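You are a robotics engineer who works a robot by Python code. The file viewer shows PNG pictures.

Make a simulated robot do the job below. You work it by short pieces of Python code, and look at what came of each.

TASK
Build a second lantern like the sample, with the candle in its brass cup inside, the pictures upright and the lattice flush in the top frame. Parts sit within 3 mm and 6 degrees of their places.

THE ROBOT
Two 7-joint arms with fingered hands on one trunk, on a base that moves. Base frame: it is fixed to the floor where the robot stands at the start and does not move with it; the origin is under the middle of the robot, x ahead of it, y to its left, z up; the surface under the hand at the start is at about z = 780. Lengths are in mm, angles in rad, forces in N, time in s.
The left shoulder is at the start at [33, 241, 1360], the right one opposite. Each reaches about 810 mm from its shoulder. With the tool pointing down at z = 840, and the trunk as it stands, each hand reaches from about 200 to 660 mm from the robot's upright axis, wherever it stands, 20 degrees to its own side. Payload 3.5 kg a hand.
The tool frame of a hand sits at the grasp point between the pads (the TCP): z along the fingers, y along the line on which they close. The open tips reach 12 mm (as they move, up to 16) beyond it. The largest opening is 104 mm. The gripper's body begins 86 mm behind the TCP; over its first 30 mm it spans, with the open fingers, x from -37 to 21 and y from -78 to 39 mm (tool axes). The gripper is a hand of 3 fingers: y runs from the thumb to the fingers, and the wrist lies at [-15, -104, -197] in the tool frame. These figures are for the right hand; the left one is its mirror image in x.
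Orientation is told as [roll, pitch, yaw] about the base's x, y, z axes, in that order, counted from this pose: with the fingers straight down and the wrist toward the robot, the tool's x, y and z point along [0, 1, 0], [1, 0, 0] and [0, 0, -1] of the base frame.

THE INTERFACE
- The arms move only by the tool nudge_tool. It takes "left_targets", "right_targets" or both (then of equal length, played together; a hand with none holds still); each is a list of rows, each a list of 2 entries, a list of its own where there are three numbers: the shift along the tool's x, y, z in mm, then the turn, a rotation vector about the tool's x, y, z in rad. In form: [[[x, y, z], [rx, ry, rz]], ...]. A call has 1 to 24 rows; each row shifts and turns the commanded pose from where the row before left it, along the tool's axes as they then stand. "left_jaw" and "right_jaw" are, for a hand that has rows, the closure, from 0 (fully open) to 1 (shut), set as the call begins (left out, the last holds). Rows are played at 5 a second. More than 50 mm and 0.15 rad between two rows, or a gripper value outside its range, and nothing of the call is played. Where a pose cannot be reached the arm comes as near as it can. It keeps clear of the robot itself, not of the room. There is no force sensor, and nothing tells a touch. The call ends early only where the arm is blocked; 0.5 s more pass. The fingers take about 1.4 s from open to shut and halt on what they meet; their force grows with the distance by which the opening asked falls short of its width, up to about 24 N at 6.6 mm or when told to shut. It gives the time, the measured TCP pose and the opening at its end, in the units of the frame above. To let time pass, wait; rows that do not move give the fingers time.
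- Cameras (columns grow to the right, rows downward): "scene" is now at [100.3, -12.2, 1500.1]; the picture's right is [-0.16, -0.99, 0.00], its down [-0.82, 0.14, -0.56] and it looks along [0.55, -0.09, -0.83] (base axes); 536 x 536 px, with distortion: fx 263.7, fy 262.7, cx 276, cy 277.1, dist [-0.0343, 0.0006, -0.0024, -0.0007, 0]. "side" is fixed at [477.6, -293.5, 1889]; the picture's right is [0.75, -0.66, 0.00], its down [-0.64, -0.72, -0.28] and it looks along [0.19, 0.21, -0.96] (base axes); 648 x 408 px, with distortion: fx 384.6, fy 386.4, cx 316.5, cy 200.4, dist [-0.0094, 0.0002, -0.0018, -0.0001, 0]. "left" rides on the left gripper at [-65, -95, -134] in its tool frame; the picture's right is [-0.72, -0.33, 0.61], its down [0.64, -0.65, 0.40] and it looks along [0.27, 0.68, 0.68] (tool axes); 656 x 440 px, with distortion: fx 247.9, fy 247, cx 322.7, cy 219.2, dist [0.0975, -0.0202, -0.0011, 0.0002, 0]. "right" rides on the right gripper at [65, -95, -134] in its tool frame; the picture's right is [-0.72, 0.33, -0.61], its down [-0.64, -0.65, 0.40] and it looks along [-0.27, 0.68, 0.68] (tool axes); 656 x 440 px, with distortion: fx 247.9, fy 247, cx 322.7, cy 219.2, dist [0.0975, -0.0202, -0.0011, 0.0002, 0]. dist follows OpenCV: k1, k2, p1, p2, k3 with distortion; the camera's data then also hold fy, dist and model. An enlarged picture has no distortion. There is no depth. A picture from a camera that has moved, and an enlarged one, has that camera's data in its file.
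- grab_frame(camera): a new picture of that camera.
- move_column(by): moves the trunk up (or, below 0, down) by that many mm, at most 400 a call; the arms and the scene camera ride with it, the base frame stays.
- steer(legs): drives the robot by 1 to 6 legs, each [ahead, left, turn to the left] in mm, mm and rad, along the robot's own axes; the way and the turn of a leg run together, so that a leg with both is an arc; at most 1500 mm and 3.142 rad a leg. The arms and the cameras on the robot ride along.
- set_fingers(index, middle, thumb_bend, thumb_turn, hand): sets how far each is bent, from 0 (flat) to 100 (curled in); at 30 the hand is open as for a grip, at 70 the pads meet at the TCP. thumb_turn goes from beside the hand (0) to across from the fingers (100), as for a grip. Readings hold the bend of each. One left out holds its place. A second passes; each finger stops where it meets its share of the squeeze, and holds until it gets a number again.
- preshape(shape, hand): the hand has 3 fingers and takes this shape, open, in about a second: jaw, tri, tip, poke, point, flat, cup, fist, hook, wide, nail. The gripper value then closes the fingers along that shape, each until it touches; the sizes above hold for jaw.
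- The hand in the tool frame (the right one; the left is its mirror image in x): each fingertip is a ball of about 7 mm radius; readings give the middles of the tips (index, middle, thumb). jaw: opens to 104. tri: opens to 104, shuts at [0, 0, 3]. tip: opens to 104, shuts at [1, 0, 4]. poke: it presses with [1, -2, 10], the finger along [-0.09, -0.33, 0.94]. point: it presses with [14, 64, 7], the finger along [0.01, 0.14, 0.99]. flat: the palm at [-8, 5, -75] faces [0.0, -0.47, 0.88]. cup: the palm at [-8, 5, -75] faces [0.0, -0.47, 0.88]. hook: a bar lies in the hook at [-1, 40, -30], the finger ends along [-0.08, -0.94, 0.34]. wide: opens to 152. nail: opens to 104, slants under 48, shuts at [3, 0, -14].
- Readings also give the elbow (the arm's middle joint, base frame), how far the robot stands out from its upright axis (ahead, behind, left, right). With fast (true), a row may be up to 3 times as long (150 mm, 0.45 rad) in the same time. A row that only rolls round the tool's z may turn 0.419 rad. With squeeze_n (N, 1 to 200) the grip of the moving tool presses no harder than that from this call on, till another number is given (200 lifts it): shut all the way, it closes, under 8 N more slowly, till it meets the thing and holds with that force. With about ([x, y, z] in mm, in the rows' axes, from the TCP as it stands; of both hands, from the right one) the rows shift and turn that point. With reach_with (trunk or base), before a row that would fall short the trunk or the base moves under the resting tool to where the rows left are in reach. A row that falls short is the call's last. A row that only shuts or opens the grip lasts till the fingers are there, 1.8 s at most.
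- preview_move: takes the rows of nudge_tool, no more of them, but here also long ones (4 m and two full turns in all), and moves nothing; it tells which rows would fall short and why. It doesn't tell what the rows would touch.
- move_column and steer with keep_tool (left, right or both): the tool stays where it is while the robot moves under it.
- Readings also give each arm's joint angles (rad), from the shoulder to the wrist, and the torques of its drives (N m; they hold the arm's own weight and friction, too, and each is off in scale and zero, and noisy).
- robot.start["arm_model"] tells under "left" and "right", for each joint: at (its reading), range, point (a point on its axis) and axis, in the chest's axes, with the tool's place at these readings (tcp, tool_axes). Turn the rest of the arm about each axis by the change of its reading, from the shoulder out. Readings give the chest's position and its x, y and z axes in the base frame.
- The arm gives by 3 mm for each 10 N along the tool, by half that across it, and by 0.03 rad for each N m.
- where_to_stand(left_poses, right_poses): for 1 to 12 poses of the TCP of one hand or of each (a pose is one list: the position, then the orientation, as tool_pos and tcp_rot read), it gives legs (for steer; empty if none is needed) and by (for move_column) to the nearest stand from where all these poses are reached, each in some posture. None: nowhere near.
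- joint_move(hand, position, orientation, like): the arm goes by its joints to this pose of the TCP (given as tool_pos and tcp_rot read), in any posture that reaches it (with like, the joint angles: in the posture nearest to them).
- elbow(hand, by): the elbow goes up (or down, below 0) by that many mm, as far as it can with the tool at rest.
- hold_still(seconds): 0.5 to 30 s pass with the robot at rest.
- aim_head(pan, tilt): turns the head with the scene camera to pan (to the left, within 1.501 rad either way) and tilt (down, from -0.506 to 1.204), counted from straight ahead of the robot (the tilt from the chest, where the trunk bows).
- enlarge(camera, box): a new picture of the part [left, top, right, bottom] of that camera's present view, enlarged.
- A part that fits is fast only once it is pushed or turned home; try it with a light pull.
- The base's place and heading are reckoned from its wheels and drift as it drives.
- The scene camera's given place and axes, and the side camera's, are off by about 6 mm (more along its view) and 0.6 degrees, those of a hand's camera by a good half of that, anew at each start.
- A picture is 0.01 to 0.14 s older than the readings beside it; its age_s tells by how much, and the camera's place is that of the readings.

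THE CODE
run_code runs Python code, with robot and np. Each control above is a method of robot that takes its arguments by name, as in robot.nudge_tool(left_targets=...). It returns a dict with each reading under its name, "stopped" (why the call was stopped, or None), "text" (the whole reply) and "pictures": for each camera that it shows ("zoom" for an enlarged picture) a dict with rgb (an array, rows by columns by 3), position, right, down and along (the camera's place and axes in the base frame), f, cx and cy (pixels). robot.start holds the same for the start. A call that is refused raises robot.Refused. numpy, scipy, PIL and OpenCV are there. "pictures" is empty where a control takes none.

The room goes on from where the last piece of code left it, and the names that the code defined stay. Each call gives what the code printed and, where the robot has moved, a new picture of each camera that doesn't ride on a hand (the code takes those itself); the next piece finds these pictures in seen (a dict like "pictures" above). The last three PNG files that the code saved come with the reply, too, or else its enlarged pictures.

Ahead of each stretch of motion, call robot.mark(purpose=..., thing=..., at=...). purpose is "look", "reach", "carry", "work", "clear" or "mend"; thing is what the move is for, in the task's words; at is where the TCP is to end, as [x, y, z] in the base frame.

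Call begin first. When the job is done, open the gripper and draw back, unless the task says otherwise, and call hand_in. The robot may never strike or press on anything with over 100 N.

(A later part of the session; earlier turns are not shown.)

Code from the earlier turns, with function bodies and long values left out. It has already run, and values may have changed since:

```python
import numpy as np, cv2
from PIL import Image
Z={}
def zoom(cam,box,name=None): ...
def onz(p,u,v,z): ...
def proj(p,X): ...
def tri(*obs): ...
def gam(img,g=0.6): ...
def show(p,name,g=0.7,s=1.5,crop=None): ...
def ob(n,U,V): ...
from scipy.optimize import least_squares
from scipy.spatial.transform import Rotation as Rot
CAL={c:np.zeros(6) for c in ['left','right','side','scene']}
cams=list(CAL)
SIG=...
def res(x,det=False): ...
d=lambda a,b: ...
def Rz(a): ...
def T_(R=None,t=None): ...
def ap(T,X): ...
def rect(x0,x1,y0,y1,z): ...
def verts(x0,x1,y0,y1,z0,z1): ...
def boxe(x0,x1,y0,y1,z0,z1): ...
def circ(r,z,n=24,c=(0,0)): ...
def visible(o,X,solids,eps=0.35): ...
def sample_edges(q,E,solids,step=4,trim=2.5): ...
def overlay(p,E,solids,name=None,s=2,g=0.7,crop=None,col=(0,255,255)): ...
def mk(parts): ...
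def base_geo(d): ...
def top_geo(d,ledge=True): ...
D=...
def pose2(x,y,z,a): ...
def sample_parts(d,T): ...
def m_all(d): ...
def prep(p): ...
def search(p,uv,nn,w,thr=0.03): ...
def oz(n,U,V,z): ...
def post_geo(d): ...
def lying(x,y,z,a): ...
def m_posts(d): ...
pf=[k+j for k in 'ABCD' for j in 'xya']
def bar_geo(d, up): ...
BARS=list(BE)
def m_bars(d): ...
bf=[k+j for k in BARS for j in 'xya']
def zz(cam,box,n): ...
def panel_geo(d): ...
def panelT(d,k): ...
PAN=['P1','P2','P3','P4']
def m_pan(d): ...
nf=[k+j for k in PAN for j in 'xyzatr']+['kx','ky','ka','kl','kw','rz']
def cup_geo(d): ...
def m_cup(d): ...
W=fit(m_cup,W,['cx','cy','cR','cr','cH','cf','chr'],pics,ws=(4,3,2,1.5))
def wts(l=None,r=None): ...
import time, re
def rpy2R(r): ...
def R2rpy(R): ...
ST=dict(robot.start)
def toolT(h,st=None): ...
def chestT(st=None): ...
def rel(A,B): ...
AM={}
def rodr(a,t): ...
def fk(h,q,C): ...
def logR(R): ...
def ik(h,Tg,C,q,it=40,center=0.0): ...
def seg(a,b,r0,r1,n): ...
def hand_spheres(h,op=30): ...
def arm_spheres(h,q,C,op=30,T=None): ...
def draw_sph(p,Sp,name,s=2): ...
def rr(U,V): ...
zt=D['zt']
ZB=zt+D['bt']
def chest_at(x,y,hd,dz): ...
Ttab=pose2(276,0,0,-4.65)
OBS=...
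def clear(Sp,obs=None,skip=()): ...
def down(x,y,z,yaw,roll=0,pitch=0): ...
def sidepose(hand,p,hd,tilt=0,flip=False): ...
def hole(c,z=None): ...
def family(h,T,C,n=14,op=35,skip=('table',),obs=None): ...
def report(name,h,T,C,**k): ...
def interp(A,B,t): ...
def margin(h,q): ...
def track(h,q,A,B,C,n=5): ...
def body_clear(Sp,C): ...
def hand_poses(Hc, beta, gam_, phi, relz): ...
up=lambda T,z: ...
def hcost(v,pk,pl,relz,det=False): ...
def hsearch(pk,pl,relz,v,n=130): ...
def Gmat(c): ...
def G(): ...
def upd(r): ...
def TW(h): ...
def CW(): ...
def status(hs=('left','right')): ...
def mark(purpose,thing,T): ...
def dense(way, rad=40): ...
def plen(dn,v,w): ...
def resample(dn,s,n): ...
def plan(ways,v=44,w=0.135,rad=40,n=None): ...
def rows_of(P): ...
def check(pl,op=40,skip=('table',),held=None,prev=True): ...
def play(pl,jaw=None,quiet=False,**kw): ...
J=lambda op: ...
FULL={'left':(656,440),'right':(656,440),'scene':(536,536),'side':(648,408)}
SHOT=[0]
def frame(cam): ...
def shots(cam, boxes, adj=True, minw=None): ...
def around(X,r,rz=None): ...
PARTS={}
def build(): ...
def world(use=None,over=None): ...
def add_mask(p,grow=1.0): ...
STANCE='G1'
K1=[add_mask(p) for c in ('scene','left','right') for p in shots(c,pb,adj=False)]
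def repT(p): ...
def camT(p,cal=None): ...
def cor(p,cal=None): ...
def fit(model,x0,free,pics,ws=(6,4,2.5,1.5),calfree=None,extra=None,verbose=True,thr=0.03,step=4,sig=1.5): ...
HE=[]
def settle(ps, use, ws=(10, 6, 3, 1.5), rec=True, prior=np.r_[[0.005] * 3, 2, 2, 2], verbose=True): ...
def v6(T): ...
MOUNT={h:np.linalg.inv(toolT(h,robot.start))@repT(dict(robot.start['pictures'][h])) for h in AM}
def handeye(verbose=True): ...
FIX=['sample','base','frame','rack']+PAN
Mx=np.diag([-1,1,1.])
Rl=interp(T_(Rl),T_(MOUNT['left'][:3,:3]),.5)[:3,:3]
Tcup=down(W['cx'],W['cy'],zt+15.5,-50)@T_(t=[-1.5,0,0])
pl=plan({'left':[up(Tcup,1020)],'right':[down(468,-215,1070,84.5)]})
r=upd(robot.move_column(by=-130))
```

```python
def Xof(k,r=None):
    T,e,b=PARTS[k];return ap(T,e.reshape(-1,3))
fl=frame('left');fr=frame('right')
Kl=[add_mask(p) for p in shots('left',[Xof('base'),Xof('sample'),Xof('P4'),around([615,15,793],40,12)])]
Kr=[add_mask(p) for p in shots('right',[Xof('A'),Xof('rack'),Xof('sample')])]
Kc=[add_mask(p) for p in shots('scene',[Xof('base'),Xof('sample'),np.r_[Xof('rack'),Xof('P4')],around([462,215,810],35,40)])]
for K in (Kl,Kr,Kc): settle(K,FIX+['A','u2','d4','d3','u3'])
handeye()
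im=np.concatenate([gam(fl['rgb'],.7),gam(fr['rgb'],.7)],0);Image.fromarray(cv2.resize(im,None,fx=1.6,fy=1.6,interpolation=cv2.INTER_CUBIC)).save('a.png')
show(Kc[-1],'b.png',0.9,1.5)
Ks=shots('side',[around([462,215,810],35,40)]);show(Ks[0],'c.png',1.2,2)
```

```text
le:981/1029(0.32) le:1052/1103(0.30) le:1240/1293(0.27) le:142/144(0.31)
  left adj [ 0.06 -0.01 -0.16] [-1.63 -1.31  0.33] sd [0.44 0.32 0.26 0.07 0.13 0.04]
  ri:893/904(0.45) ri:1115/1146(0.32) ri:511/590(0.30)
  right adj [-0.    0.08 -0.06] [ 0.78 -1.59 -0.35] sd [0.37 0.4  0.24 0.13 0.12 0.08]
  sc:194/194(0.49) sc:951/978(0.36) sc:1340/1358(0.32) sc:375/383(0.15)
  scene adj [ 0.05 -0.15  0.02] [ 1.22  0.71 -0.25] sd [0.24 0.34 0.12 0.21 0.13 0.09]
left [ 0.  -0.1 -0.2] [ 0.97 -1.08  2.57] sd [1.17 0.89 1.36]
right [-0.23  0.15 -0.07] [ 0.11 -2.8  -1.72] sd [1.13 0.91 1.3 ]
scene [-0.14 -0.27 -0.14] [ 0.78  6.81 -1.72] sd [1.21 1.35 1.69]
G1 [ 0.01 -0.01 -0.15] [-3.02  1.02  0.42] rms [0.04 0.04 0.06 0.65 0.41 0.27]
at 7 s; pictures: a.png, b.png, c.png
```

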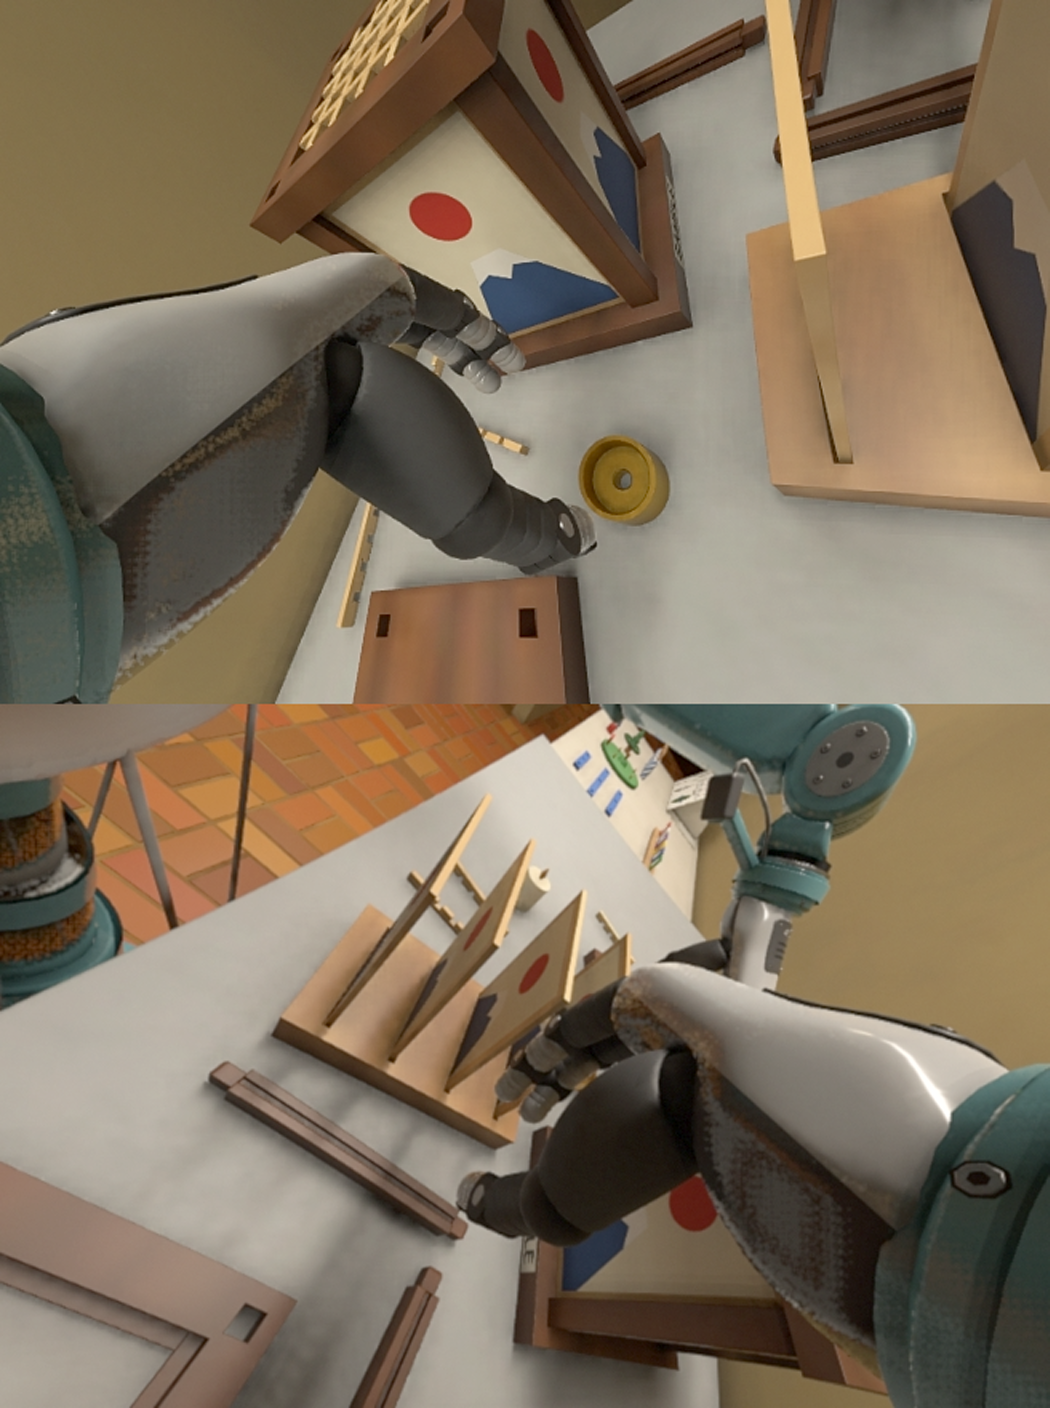

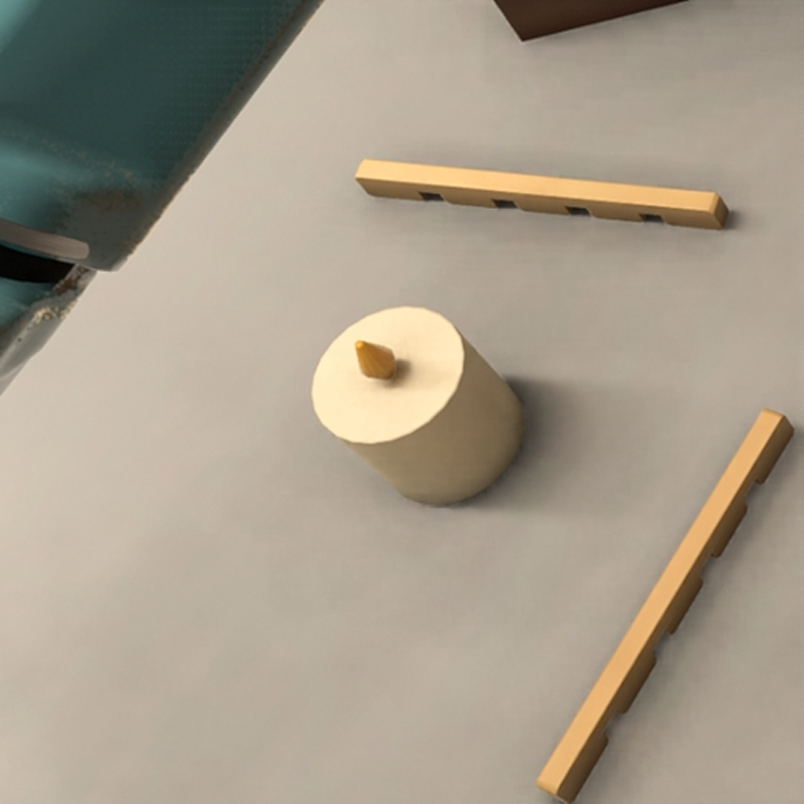

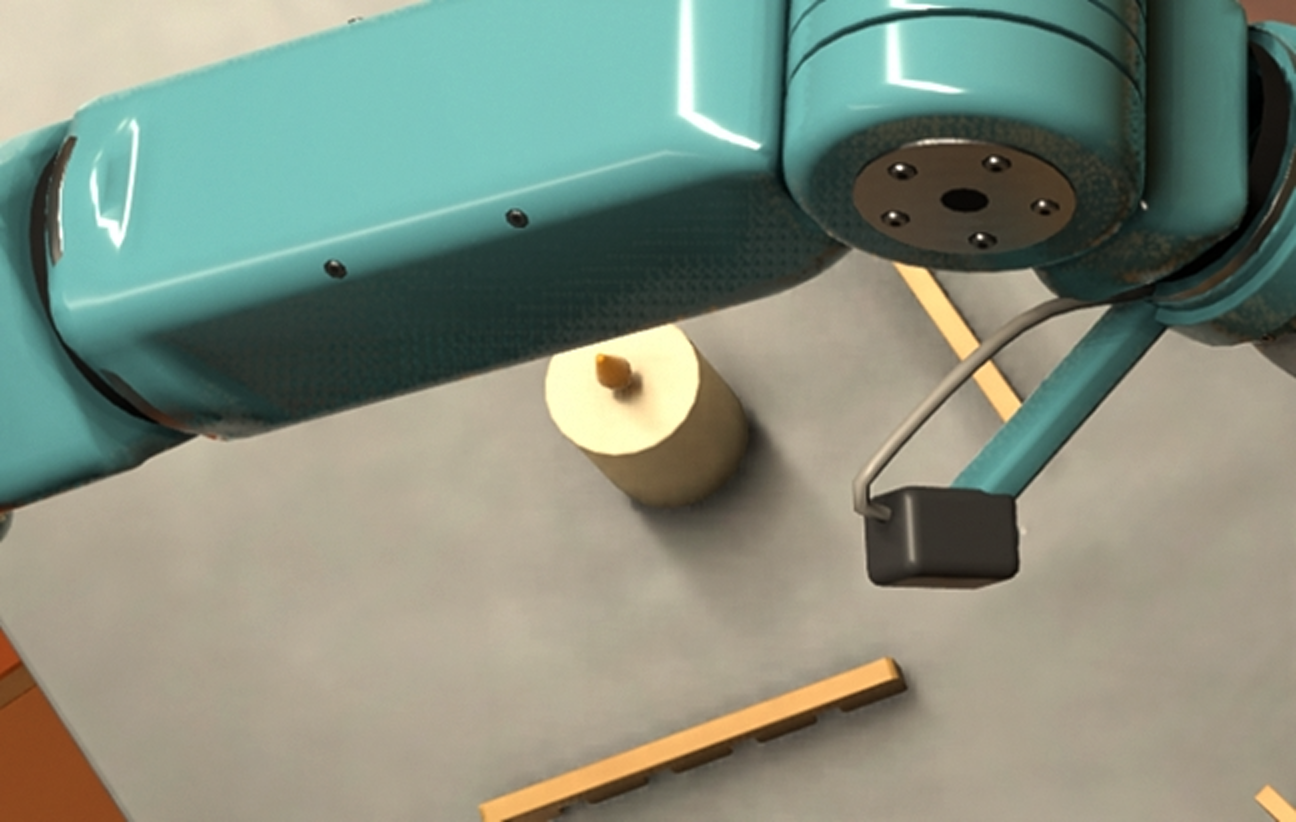

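```python
def cyl_solids(r,z0,z1):
    return [(T_(Rz(a)),(-r*np.cos(np.pi/8),r*np.cos(np.pi/8),-r*np.sin(np.pi/8),r*np.sin(np.pi/8),z0,z1)) for a in np.arange(4)*np.pi/4]
def m_world(d):
    z=d['zt'];parts=[(pose2(d['bx'],d['by'],z,d['ba']),*base_geo(d)),(pose2(d['tx'],d['ty'],z,d['ta']),*top_geo(d))]
    parts+=sample_parts(d,pose2(d['sx'],d['sy'],z,d['sa']))
    pg=post_geo(d);parts+=[(lying(d[k+'x'],d[k+'y'],z+d['pw']/2,d[k+'a']),*pg) for k in 'ABCD']
    bg={u:bar_geo(d,u) for u in (True,False)};parts+=[(pose2(d[k+'x'],d[k+'y'],z,d[k+'a']),*bg[k[0]=='u']) for k in BARS]
    parts+=[(panelT(d,k),*panel_geo(d)) for k in PAN]
    b=(-d['kl']/2,d['kl']/2,-d['kw']/2,d['kw']/2,z,d['rz']);parts.append((pose2(d['kx'],d['ky'],0,d['ka']),boxe(*b),[b]))
    return mk(parts)
old=[Z[n] for n in ['s_base','s_top','s_sample','s_rack','s_posts1','s_posts2','s_b1','s_b2','s_b3','l_sample','l_base','l_rack','l_posts','l_bars','r_sample','r_base','r_rack','r_posts1','c_sample','c_rack','c_top','c_posts1','c_posts2','c_bars']]
allp=old+K1+Kl+Kr+Kc
cf={c:(np.zeros(6),SIG[c]) for c in cams};cf['G1']=(np.zeros(6),np.r_[1e-4,1e-4,.02,15,15,.1])
for p in allp:
    if p['cam']=='side': continue
    key='b_%s_%d'%(p['cam'],int(p['position'].sum()*10))
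    Tw=p.pop('Tw',None);p['adj']=None
    if key not in cf: CAL[key]=np.zeros(6)
    if Tw is not None: CAL[key]=v6(np.linalg.inv(camT(p))@Tw)
    p['adj']=key;cf[key]=(np.zeros(6),np.r_[[0.0013]*3,[0.7]*3])
print(len(cf))
free=['bw','bt','sp','hole','thole','tw','tt','rw','ow','lt','zt','pl','pw','tn','tl','gw','bl','bwid','bh','pitch','nw','nW','nT','bx','by','ba','tx','ty','ta','sx','sy','sa']+pf+bf+nf
t0=time.time()
W2,cal=fit(lambda d:m_world(dict(d,tl2=d['tl'])),W,free,allp,ws=(3,2,1.5),calfree=cf,step=6)
for c in cams+['G1']: print(c,np.degrees(cal[c][:3]),cal[c][3:])
print(time.time()-t0)
```

```text
14
  si:701/702(0.10) si:785/829(0.37) si:1161/1177(0.19) si:1180/1190(0.18) si:1297/1347(0.30) si:1066/1073(0.25) si:260/260(0.19) si:382/385(0.13) si:536/543(0.15) le:1381/1391(0.16) le:697/832(0.10) le:1508/1538(0.17) le:1383/1389(0.21) le:490/535(0.16) ri:1161/1212(0.19) ri:771/773(0.16) ri:1770/1806(0.20) ri:1416/1497(0.29) sc:1250/1327(0.17) sc:1249/1295(0.19) sc:792/796(0.15) sc:1232/1315(0.28) sc:825/858(0.37) sc:441/529(0.17) sc:998/1034(0.17) sc:1191/1194(0.17) sc:45/45(0.31) sc:1301/1325(0.29) le:1265/1308(0.15) le:1102/1134(0.22) le:443/510(0.15) ri:1089/1126(0.20) ri:768/774(0.18) ri:1253/1315(0.20) le:859/925(0.20) le:1063/1139(0.21) le:1213/1283(0.20) le:127/129(0.21) ri:749/757(0.33) ri:952/975(0.17) ri:446/498(0.28) sc:165/165(0.22) sc:960/987(0.16) sc:1122/1137(0.18) sc:326/328(0.11)
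  bw=170.57(0.41)  bt=23.59(0.09)  sp=128.68(0.31)  hole=12.61(0.15)  thole=12.72(0.09)  tw=160.58(0.39)  tt=15.60(0.06)  rw=108.57(0.27)  ow=92.36(0.24)  lt=3.69(0.12)  zt=778.94(1.86)  pl=171.30(0.42)  pw=17.86(0.05)  tn=11.76(0.08)  tl=13.76(0.08)  gw=5.39(0.04)  bl=107.19(0.29)  bwid=5.96(0.04)  bh=11.78(0.08)  pitch=22.07(0.07)  nw=6.67(0.09)  nW=117.15(0.29)  nT=4.01(0.02)  bx=699.53(1.25)  by=182.76(1.30)  ba=18.01(0.12)  tx=371.99(0.74)  ty=-353.74(0.77)  ta=-4.43(0.12)  sx=687.40(0.98)  sy=-156.15(0.93)  sa=10.80(0.12)  Ax=445.96(0.68)  Ay=-199.33(0.67)  Aa=174.49(0.12)  Bx=523.52(0.80)  By=-337.74(0.82)  Ba=85.25(0.12)  Cx=654.60(0.99)  Cy=-346.09(0.96)  Ca=175.16(0.12)  Dx=835.54(1.33)  Dy=-355.65(1.24)  Da=-94.76(0.13)  u1x=835.53(1.68)  u1y=352.75(1.75)  u1a=-6.32(0.21)  u2x=396.00(0.85)  u2y=82.73(0.92)  u2a=-12.22(0.13)  u3x=753.50(1.17)  u3y=-4.33(1.12)  u3a=-11.68(0.14)  u4x=841.28(1.32)  u4y=-54.82(1.21)  u4a=-90.09(0.20)  d1x=643.21(1.43)  d1y=346.50(1.56)  d1a=-24.14(0.28)  d2x=861.49(1.46)  d2y=112.36(1.41)  d2a=-78.13(0.16)  d3x=536.05(1.10)  d3y=215.01(1.23)  d3a=-95.62(0.14)  d4x=417.13(0.95)  d4y=151.50(1.05)  d4a=-20.68(0.13)  P1x=378.42(0.69)  P1y=-75.61(0.71)  P1z=954.15(1.68)  P1a=5.21(0.12)  P1t=2.14(0.05)  P1r=0.01(0.06)  P2x=415.90(0.70)  P2y=-72.17(0.72)  P2z=954.16(1.68)  P2a=5.19(0.12)  P2t=-2.15(0.05)  P2r=-0.00(0.06)  P3x=465.88(0.72)  P3y=-67.58(0.74)  P3z=954.19(1.67)  P3a=5.18(0.12)  P3t=-2.15(0.04)  P3r=-0.03(0.05)  P4x=515.83(0.77)  P4y=-63.10(0.78)  P4z=954.24(1.67)  P4a=5.21(0.12)  P4t=-2.17(0.04)  P4r=-0.02(0.05)  kx=447.19(0.71)  ky=-69.35(0.73)  ka=5.19(0.12)  kl=200.62(0.49)  kw=140.46(0.34)  rz=808.73(1.83)
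left [-0.02 -0.06 -0.2 ] [0.   0.2  2.56]
right [-0.22  0.19 -0.09] [-0.47 -2.32 -2.06]
side [-0.05  0.05  0.18] [ 4.42 -2.18 -3.67]
scene [-0.07 -0.28 -0.13] [-0.14  8.55 -4.95]
G1 [ 0.   -0.   -0.14] [-2.05  0.75  0.03]
40.50352478027344
at 7 s; pictures: none, as the robot has not moved
```

```python
def adopt(W2,cal,pics):
    global W,zt,ZB
    W=dict(W2);W['tl2']=W['tl'];CAL.update(cal);D.update({k:W[k] for k in D if k in W});zt=D['zt'];ZB=zt+D['bt'];HE.clear();seen_=set()
    for p in pics:
        if p['cam']!='side' and p['adj'] not in seen_:
            seen_.add(p['adj']);HE.append(dict(cam=p['cam'],st=p['st'],rep=repT(p),est=camT(p),cov=np.diag(np.r_[[3e-4]*3,[.2]*3]**2)))
adopt(W2,cal,allp);build()
def mkobs():
    OBS['table']=(Ttab,(0,617,-480,720,zt-30,zt));OBS['wall']=(Ttab,(640,900,-2000,2000,0,2500))
    OBS['sample']=(PARTS['sample'][0],(-83,83,-83,83,0,211));OBS['rack']=(PARTS['rack'][0],PARTS['rack'][2][0]);OBS['base']=(PARTS['base'][0],PARTS['base'][2][0]);OBS['frame']=(PARTS['frame'][0],(-80,80,-80,80,0,15.6))
    for k in PAN: OBS[k]=(PARTS[k][0],PARTS[k][2][0])
mkobs()
def cup_edges(d):
    return np.array(circ(d['cR'],d['cH'],48)+circ(d['cr'],d['cH'],48)+circ(d['chr'],d['cf'],16)+circ(d['cR'],0,48),float)
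def m_cup(d):
    T=pose2(d['cx'],d['cy'],zt,0)
    return ap(T,cup_edges(d)),[(T@A,b) for A,b in cyl_solids(d['cR'],0,d['cf']-.1)]+world([])[1] if False else [(T@A,b) for A,b in cyl_solids(d['cR'],0,d['cf']-.1)]+[OBS['P4']]
W.update(cx=617.8,cy=16.3,cR=24.1,cr=21,cH=20.9,cf=10.6,chr=6.4)
Kcup=[Kl[3],K1[6],Z['s_b4']]
W=fit(m_cup,W,['cx','cy','cR','cr','cH','cf','chr'],Kcup,ws=(5,3,2,1.5))
X,e=tri((cor(Kc[-1]),388/1.5,375/1.5),(cor(Ks[0]),311,193));print(X,e)
W.update(nx=X[0],ny=X[1],nR=18.7,nh=X[2]-zt)
def m_can(d):
    T=pose2(d['nx'],d['ny'],zt,0)
    return ap(T,np.array(circ(d['nR'],d['nh'],48)+circ(d['nR'],0,48))),[(T@A,b) for A,b in cyl_solids(d['nR'],0,d['nh'])]
W=fit(m_can,W,['nx','ny','nR','nh'],[Kc[-1],Ks[0]],ws=(5,3,2,1.5))
overlay(Kl[3],*m_cup(W),'a.png',col=(255,0,0));overlay(Kc[-1],*m_can(W),'b.png',col=(255,0,0),crop=(150,150,400,380),s=3);
```

```text
le:293/299(0.16) le:137/138(0.12) si:141/146(0.23)
  cx=617.90(0.07)  cy=16.39(0.03)  cR=24.11(0.04)  cr=21.05(0.04)  cH=20.51(0.16)  cf=10.48(0.24)  chr=6.48(0.06)
[461.87 222.03 824.02] [0.3899791922112725, 0.3899791922114388]
  sc:66/76(0.23) si:63/77(0.14)
  nx=462.60(0.12)  ny=223.02(0.19)  nR=18.99(0.07)  nh=44.62(0.35)
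at 7 s; pictures: a.png, b.png
```

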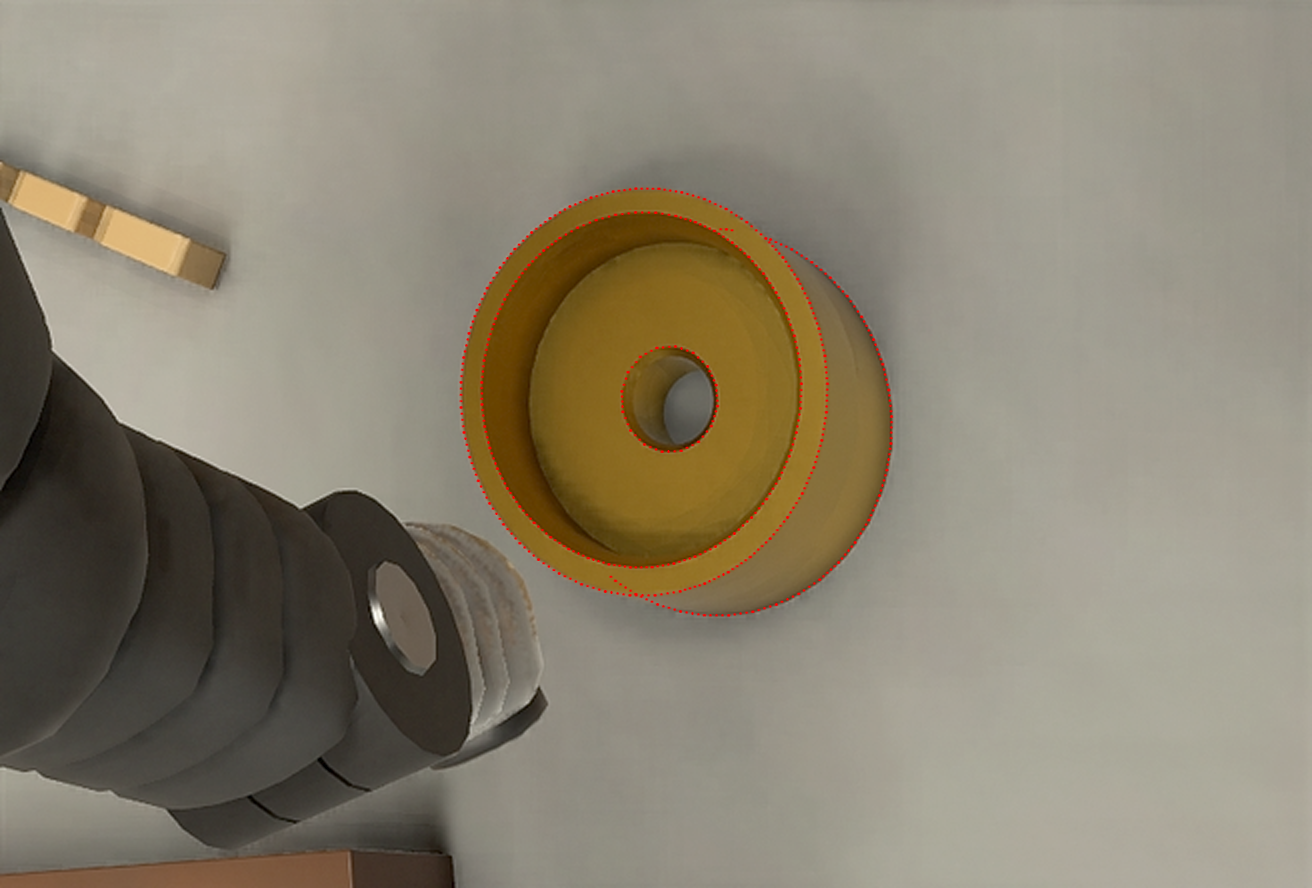

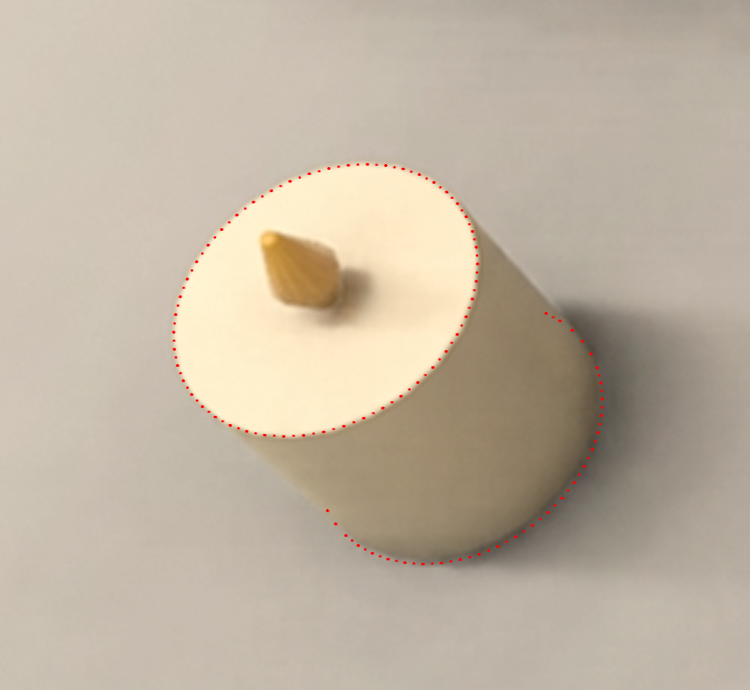

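```python
VIS={}
_upd=upd
def upd(r):
    VIS.clear();return _upd(r)
def TR(h): return G()@toolT(h)
def TW(h): return VIS[h] if h in VIS else TR(h)
def tcp_from_cam(h,Tw): return Tw@np.linalg.inv(MOUNT[h]@Gmat(CAL[h]))
VIS['left']=tcp_from_cam('left',camT(Kl[0]));print(VIS['left'][:3,3],TR('left')[:3,3])
Tcup=down(W['cx'],W['cy'],zt+16.5,-50)@T_(t=[-1.5,0,0])
pl=plan({'left':[up(Tcup,830),Tcup]},v=30)
check(pl,op=70)
mark('reach','brass cup',Tcup)
play(pl)
def grip(h,op=0,sq=None):
    k={h+'_targets':[[[0,0,0],[0,0,0]]],h+'_jaw':J(op)}
    if sq: k['squeeze_n']=sq
    r=upd(robot.nudge_tool(**k));print(h,'opening',ST[h+'_opening'],'tips',ST[h+'_fingertips'],'bend',ST[h+'_bend'],'t',ST['time_s']);return r
Kl2=[add_mask(p) for p in shots('left',[around([618,16,790],45,12),Xof('sample'),Xof('base'),Xof('rack')])]
Tw=settle(Kl2,FIX+['u3','d2','u4']);print(tcp_from_cam('left',Tw)[:3,3],Tcup[:3,3])
overlay(Kl2[0],*m_cup(W),'a.png',col=(255,0,0));
```

```text
[613.1   14.11 891.96] [613.57  12.99 891.64]
left 4 rows; clear (34.0, 'sample', 10, 0) held - ikerr 0.0 margin 0.56 elbow z 1005 [ 0.77  0.16 -0.82  1.22  0.83 -1.02 -0.44]
every row is in reach
left at [618.28  13.78 794.34] [  0.    -0.12 -50.28] err [ 1.52 -1.65 -1.1 ] [-0.09 -0.07 -0.28] open 68.8 elb [310.1, 224.0, 1001.5]
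  le:37/57(0.44) le:535/549(0.17) le:535/549(0.17)
  left adj [ 0.03  0.08 -0.02] [1.14 0.93 0.54] sd [0.77 0.72 0.3  0.14 0.16 0.11]
[617.41  14.94 794.36] [616.75  15.43 795.44]
at 8 s; pictures: scene, side, a.png
```

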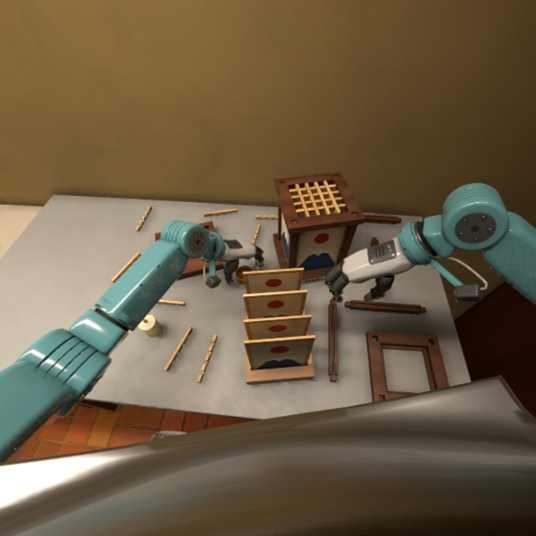

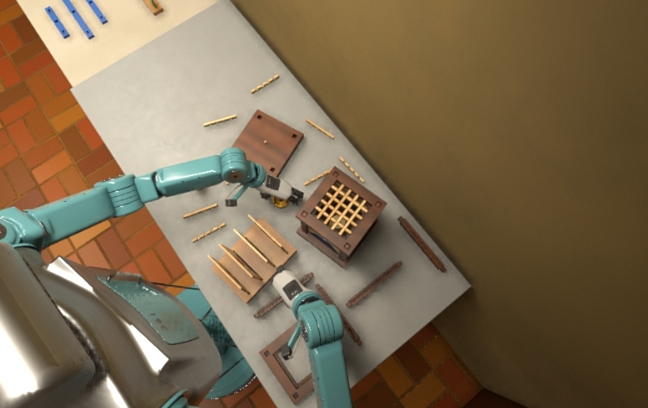

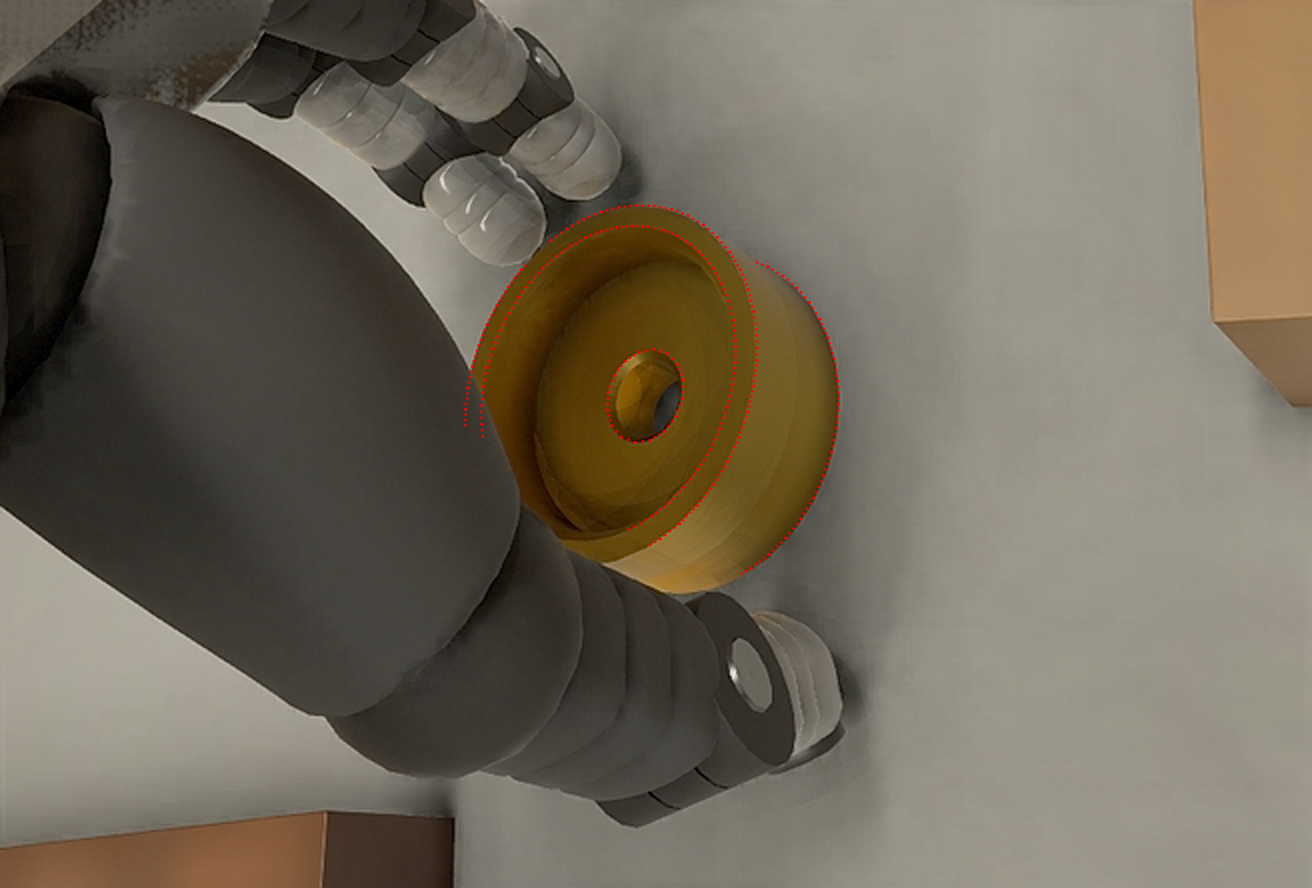

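```python
grip('left',0,16)
PARTS['cup']=[pose2(W['cx'],W['cy'],zt,0),cup_edges(W),[(-22.2,22.2,-9.2,9.2,0,10),(-9.2,9.2,-22.2,22.2,0,10),(-17,17,-17,17,0,10)]]
r_=W['nR'];PARTS['candle']=[pose2(W['nx'],W['ny'],zt,0),np.array(circ(r_,W['nh'],48)+circ(r_,0,48),float),[(-.92*r_,.92*r_,-.38*r_,.38*r_,0,W['nh']),(-.38*r_,.38*r_,-.92*r_,.92*r_,0,W['nh']),(-.707*r_,.707*r_,-.707*r_,.707*r_,0,W['nh'])]]
def fitpart(k,pics,T0=None,dof='xyzabc',ws=(6,3,1.5),prior=None,verbose=True,step=3,pivot=(0,0,0),thr=0.03):
    # small moves in world axes about a pivot of the part
    T0=PARTS[k][0] if T0 is None else T0;e=PARTS[k][1];pv=ap(T0,pivot)
    So=[(T,bb) for n,(T,_,b) in PARTS.items() if n!=k for bb in b]
    def pose(d):
        R=Rot.from_rotvec(np.radians([d['a'],d['b'],d['c']])).as_matrix();return T_(R,pv-R@pv+[d['x'],d['y'],d['z']])@T0
    def m(d):
        T=pose(d);return ap(T,e),So+[(T,bb) for bb in PARTS[k][2]]
    pr=prior or dict(x=5,y=5,z=5,a=5,b=5,c=5)
    d=fit(m,dict.fromkeys('xyzabc',0.),list(dof),pics,ws=ws,step=step,extra=lambda y,c:[y[j]/pr[j] for j in dof],verbose=verbose,thr=thr)
    PARTS[k][0]=pose(d);return PARTS[k][0]
inv=np.linalg.inv
VIS['left']=tcp_from_cam('left',Tw)
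HOLD={'left':('cup',inv(TW('left'))@PARTS['cup'][0])}
peg=ap(PARTS['base'][0],[0,0,D['bt']]);print(peg)
T1=down(0,0,0,-25);T1[:3,3]=peg+[0,0,17]-T1[:3,:3]@HOLD['left'][1][:3,3]
pl=plan({'left':[up(TW('left'),860),up(T1,860),T1]},v=36,rad=30)
check(pl,op=48)
mark('carry','brass cup',T1)
play(pl)
def ride():
    for h,(k,M) in HOLD.items(): PARTS[k][0]=TW(h)@M
ride()
Kl=[add_mask(p) for p in shots('left',[Xof('cup'),Xof('base'),Xof('sample')])]
Tw=settle(Kl[1:],FIX+['u3','d2','u4']);Kl[0]['Tw']=Tw;Kl[0]['adj']=None;VIS['left']=tcp_from_cam('left',Tw);ride()
Ks=[add_mask(p) for p in shots('side',[Xof('cup')])]
T=fitpart('cup',[Kl[0]]+Ks,dof='xyzab');print('cup-peg',T[:3,3]-peg,T[:3,2])
overlay(Kl[0],*world(['cup','base']),'a.png',col=(255,0,0));overlay(Ks[0],*world(['cup','base']),'b.png',col=(255,0,0));
```

```text
left opening 40.7 tips [[-5.4, 26.8, 4.0], [10.9, 26.9, 4.5], [0.1, -29.6, 3.4]] bend [54.0, 55.0, 54.0, 100.0] t 9.8
[699.53 182.76 802.53]
left 9 rows; clear (21.4, 'base', 15, 8) held - ikerr 0.0 margin 0.57 elbow z 1006 [ 0.93  0.28 -0.64  0.99  0.83 -0.98 -0.33]
every row is in reach
left at [700.7  181.87 837.14] [  0.23  -0.23 -25.24] err [1.   0.66 2.2 ] [ 0.11 -0.31 -0.24] open 40.0 elb [332.1, 265.4, 1043.3]
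  le:416/419(0.19)
  left adj [ 0.07  0.06 -0.06] [-0.74  1.2  -0.52] sd [1.32 1.62 1.44 0.37 0.4  0.14]
  le:372/392(0.35) si:86/88(0.74)
  x=0.25(0.14)  y=-0.56(0.04)  z=1.09(0.15)  a=0.62(0.13)  b=-0.28(0.10)
cup-peg [ 1.11  1.17 20.25] [-0.01 -0.01  1.  ]
at 12 s; pictures: scene, side, a.png, b.png
```

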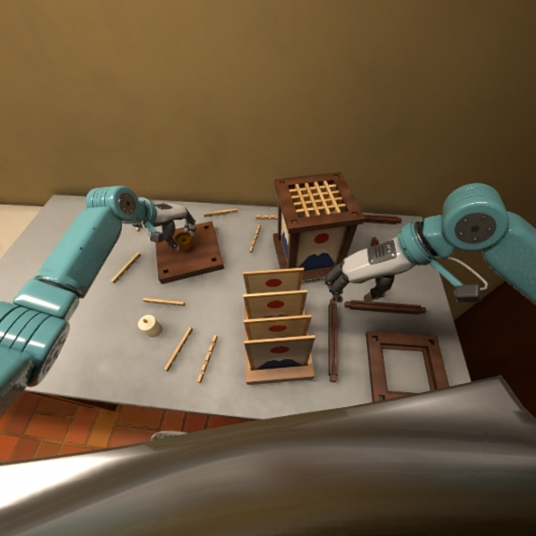

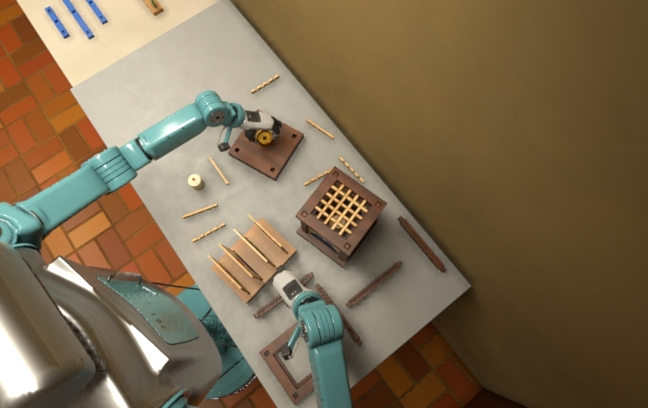

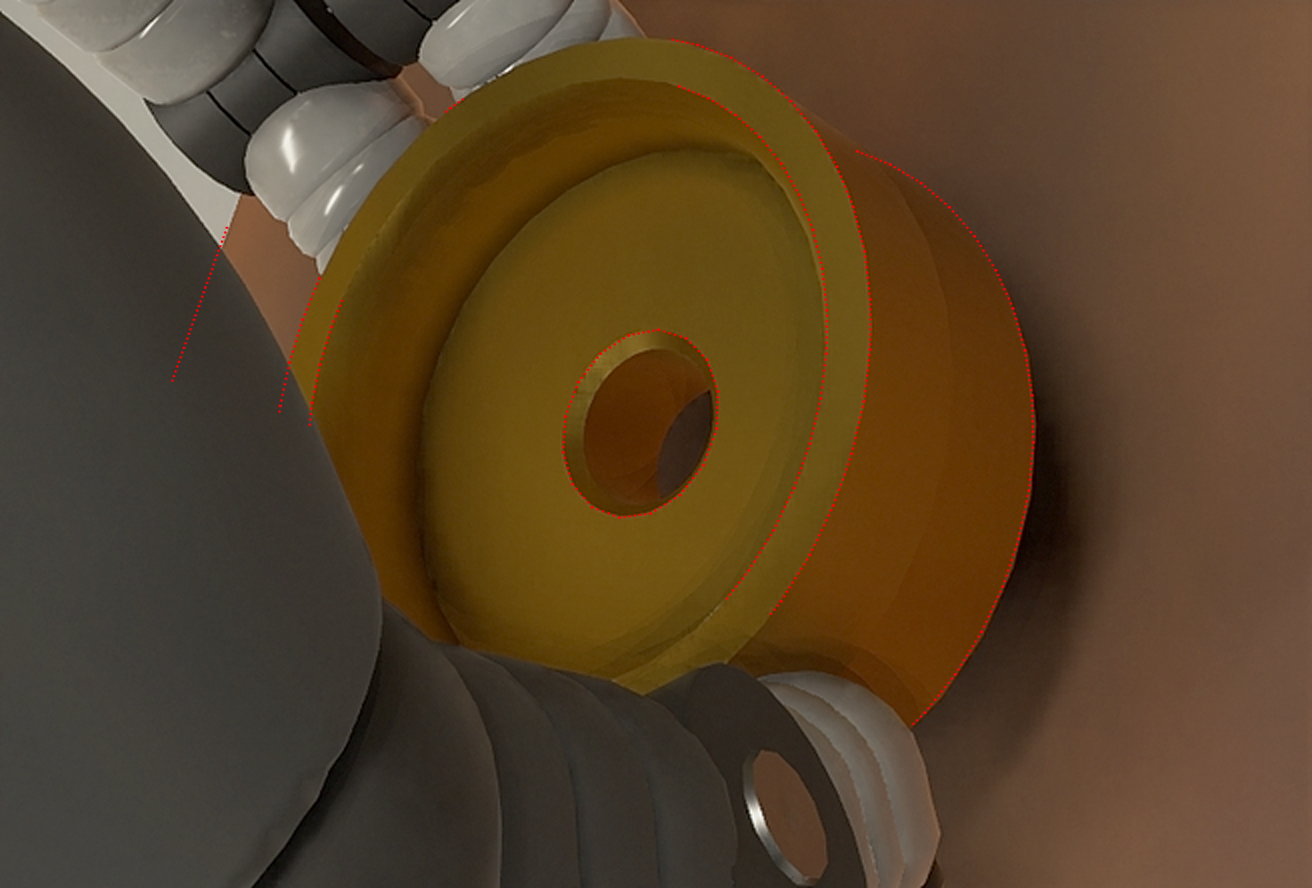

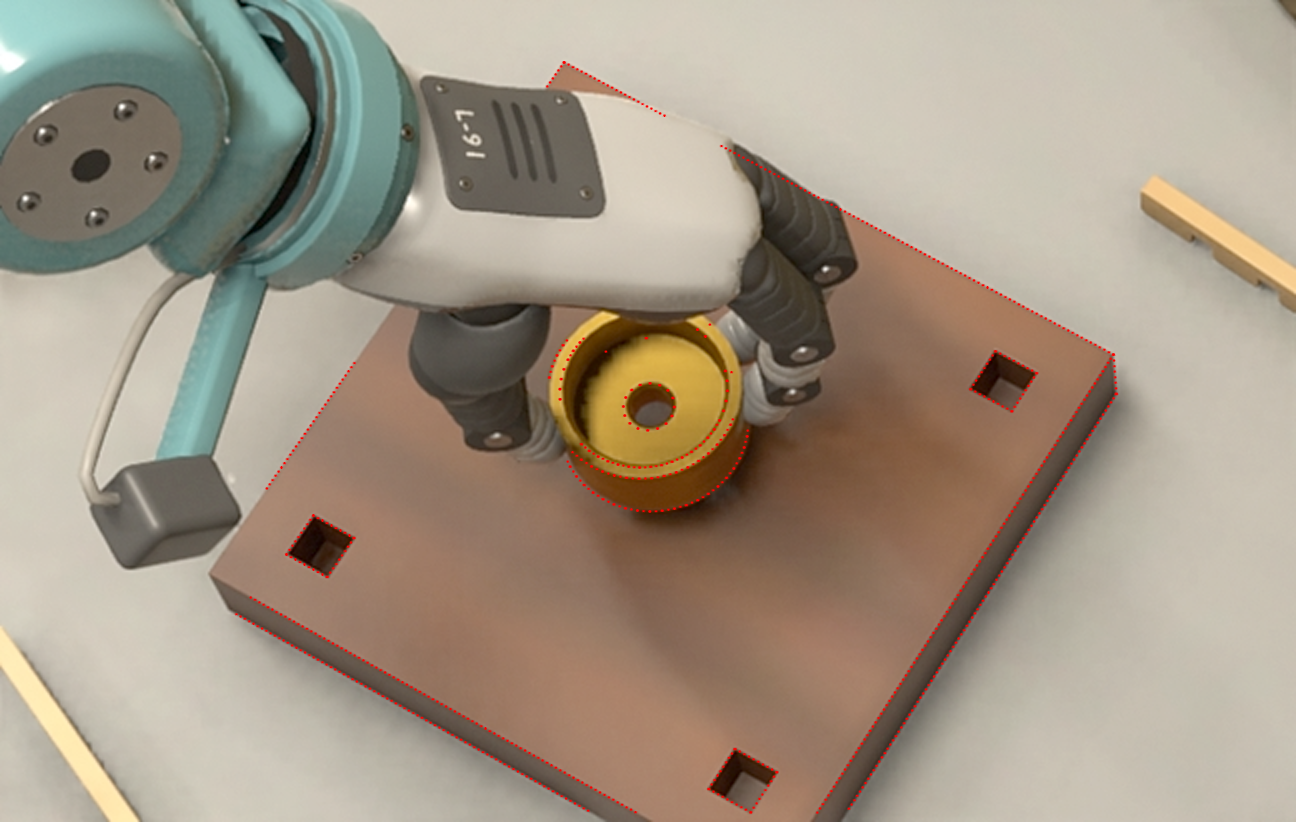

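```python
def shots(cam,boxes,adj=True,minw=None):
    f=frame(cam);q=cor(f);Wd,Ht=FULL[cam];out=[];SHOT[0]+=1;key=None;done=[]
    if adj and cam!='side': key='a%d'%SHOT[0];CAL[key]=np.zeros(6)
    for X in boxes:
        X=np.atleast_2d(X);dv=X-q['position'];cs=dv@q['along']/np.linalg.norm(dv,axis=1);X=X[cs>0.5]
        if len(X)==0: continue
        uv=proj(q,X);lo=np.maximum(uv.min(0)-4,0);hi=np.minimum(uv.max(0)+4,[Wd,Ht])
        if (hi-lo).min()<8: continue
        c=(lo+hi)/2;w=max(hi[0]-lo[0],(hi[1]-lo[1])*Wd/Ht,minw or Wd/6);w=min(w,Wd);hh=w*Ht/Wd
        l=np.clip(c[0]-w/2,0,Wd-w);t=np.clip(c[1]-hh/2,0,Ht-hh);box=[int(l),int(t),min(Wd,int(l+w)+1),min(Ht,int(t+hh)+1)]
        if any(np.abs(np.array(box)-b).max()<0.15*w for b in done): continue
        done.append(box);p=zoom(cam,box);p['cam']=cam;p['st']=STANCE;p['adj']=key;out.append(add_mask(p))
    return out
def fitmany(dofs,pics,use,ws=(6,3,2,1.5),prior=None,pivots=None,verbose=True,step=4,campri=np.r_[[0.003]*3,1.5,1.5,1.5],thr=0.03):
    T0={k:PARTS[k][0].copy() for k in dofs};pivots=pivots or {};prior=prior or {}
    E0,So0=mk([(T,e if k in use else [],b) for k,(T,e,b) in PARTS.items() if k not in dofs]+[(np.eye(4),[((0,0,0),(0,0,.01))],[])])
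    def pose(d,k):
        pv=ap(T0[k],pivots.get(k,(0,0,0)));R=Rot.from_rotvec(np.radians([d[k+'.a'],d[k+'.b'],d[k+'.c']])).as_matrix()
        return T_(R,pv-R@pv+[d[k+'.x'],d[k+'.y'],d[k+'.z']])@T0[k]
    def m(d):
        E=[E0];So=list(So0)
        for k in dofs:
            T=pose(d,k);E.append(ap(T,PARTS[k][1]));So+=[(T,b) for b in PARTS[k][2]]
        return np.concatenate(E),So
    free=[k+'.'+j for k in dofs for j in dofs[k]];sg=np.array([prior.get(f,prior.get(f.split('.')[0],4)) for f in free])
    cf={p['adj']:(np.zeros(6),campri) for p in pics if p.get('adj')}
    o=fit(m,{k+'.'+j:0. for k in dofs for j in 'xyzabc'},free,pics,ws=ws,step=step,calfree=cf,extra=(lambda y,c:np.array([y[f] for f in free])/sg) if free else None,verbose=verbose,thr=thr)
    d,cal=o if cf else (o,{})
    CAL.update(cal)
    for k in dofs: PARTS[k][0]=pose(d,k)
    Hi=np.linalg.inv(fit.H);sc=np.r_[[1e-3]*3,1,1,1]
    for i,key in enumerate(cf):
        p=next(p for p in pics if p.get('adj')==key);a=len(free)+6*i;cov=Hi[a:a+6,a:a+6]*np.outer(sc,sc)
        if verbose: print('  ',p['cam'],'adj',np.degrees(CAL[key][:3]),CAL[key][3:],'sd %.2f'%np.sqrt(np.diag(cov)[3:].max()))
        HE[:]=[r for r in HE if r.get('key')!=key]
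        if np.sqrt(np.diag(cov)[3:].max())<0.5: HE.append(dict(key=key,cam=p['cam'],st=p['st'],rep=repT(p),est=camT(p),cov=cov*4))
        if p['cam'] in AM: VIS[p['cam']]=tcp_from_cam(p['cam'],camT(p))
    for h,(k,M) in list(HOLD.items()):
        if k in dofs: HOLD[h]=(k,inv(TW(h))@PARTS[k][0])
def ov(pics,use,names='abc',**k):
    E,So=world(use)
    for p,n in zip(pics,names): overlay(p,E,So,n+'.png',col=(255,0,0),**k)
def sheet(pics,use,name='a.png',cols=2,s=1.0,g=0.7,col=(0,255,255)):
    E,So=world(use) if use else (None,None);ims=[]
    for p in pics:
        im=overlay(p,E,So,None,s=s,g=g,col=col) if use else cv2.resize(gam(p['rgb'],g),None,fx=s,fy=s,interpolation=cv2.INTER_CUBIC)
        ims.append(im)
    w=max(i.shape[1] for i in ims);rows=[]
    for i in range(0,len(ims),cols):
        rr_=ims[i:i+cols];h=max(x.shape[0] for x in rr_);row=np.zeros((h,w*cols,3),np.uint8)
        for j,x in enumerate(rr_): row[:x.shape[0],j*w:j*w+x.shape[1]]=x
        rows.append(row)
    Image.fromarray(np.concatenate(rows)).save(name)
K=shots('left',[Xof('cup'),Xof('base'),Xof('sample')])+shots('side',[Xof('base')])+shots('scene',[Xof('base'),Xof('sample')])
fitmany({'cup':'xyzab','base':'xyc'},K,['sample','u3','d2','u4'],prior={'base':0.3})
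peg=ap(PARTS['base'][0],[0,0,D['bt']]);print('cup-peg',PARTS['cup'][0][:3,3]-peg,PARTS['cup'][0][:3,2],TW('left')[:3,3])
sheet(K,['cup','base','sample'])
```

```text
le:289/338(0.31) le:546/557(0.24) le:598/621(0.52) si:717/727(0.16) sc:717/723(0.17) sc:1163/1193(0.17)
  cup.x=0.32(0.15)  cup.y=-0.11(0.10)  cup.z=-0.17(0.17)  cup.a=-0.06(0.14)  cup.b=-0.11(0.11)  base.x=0.09(0.06)  base.y=-0.09(0.06)  base.c=0.00(0.03)
   left adj [ 0.04  0.05 -0.13] [-0.75  0.99 -0.35] sd 0.18
   scene adj [-0.02 -0.02  0.02] [ 0.06 -0.26  0.33] sd 0.28
cup-peg [ 1.34  1.15 20.08] [-0.01 -0.01  1.  ] [700.63 182.84 837.06]
at 12 s; pictures: a.png
```

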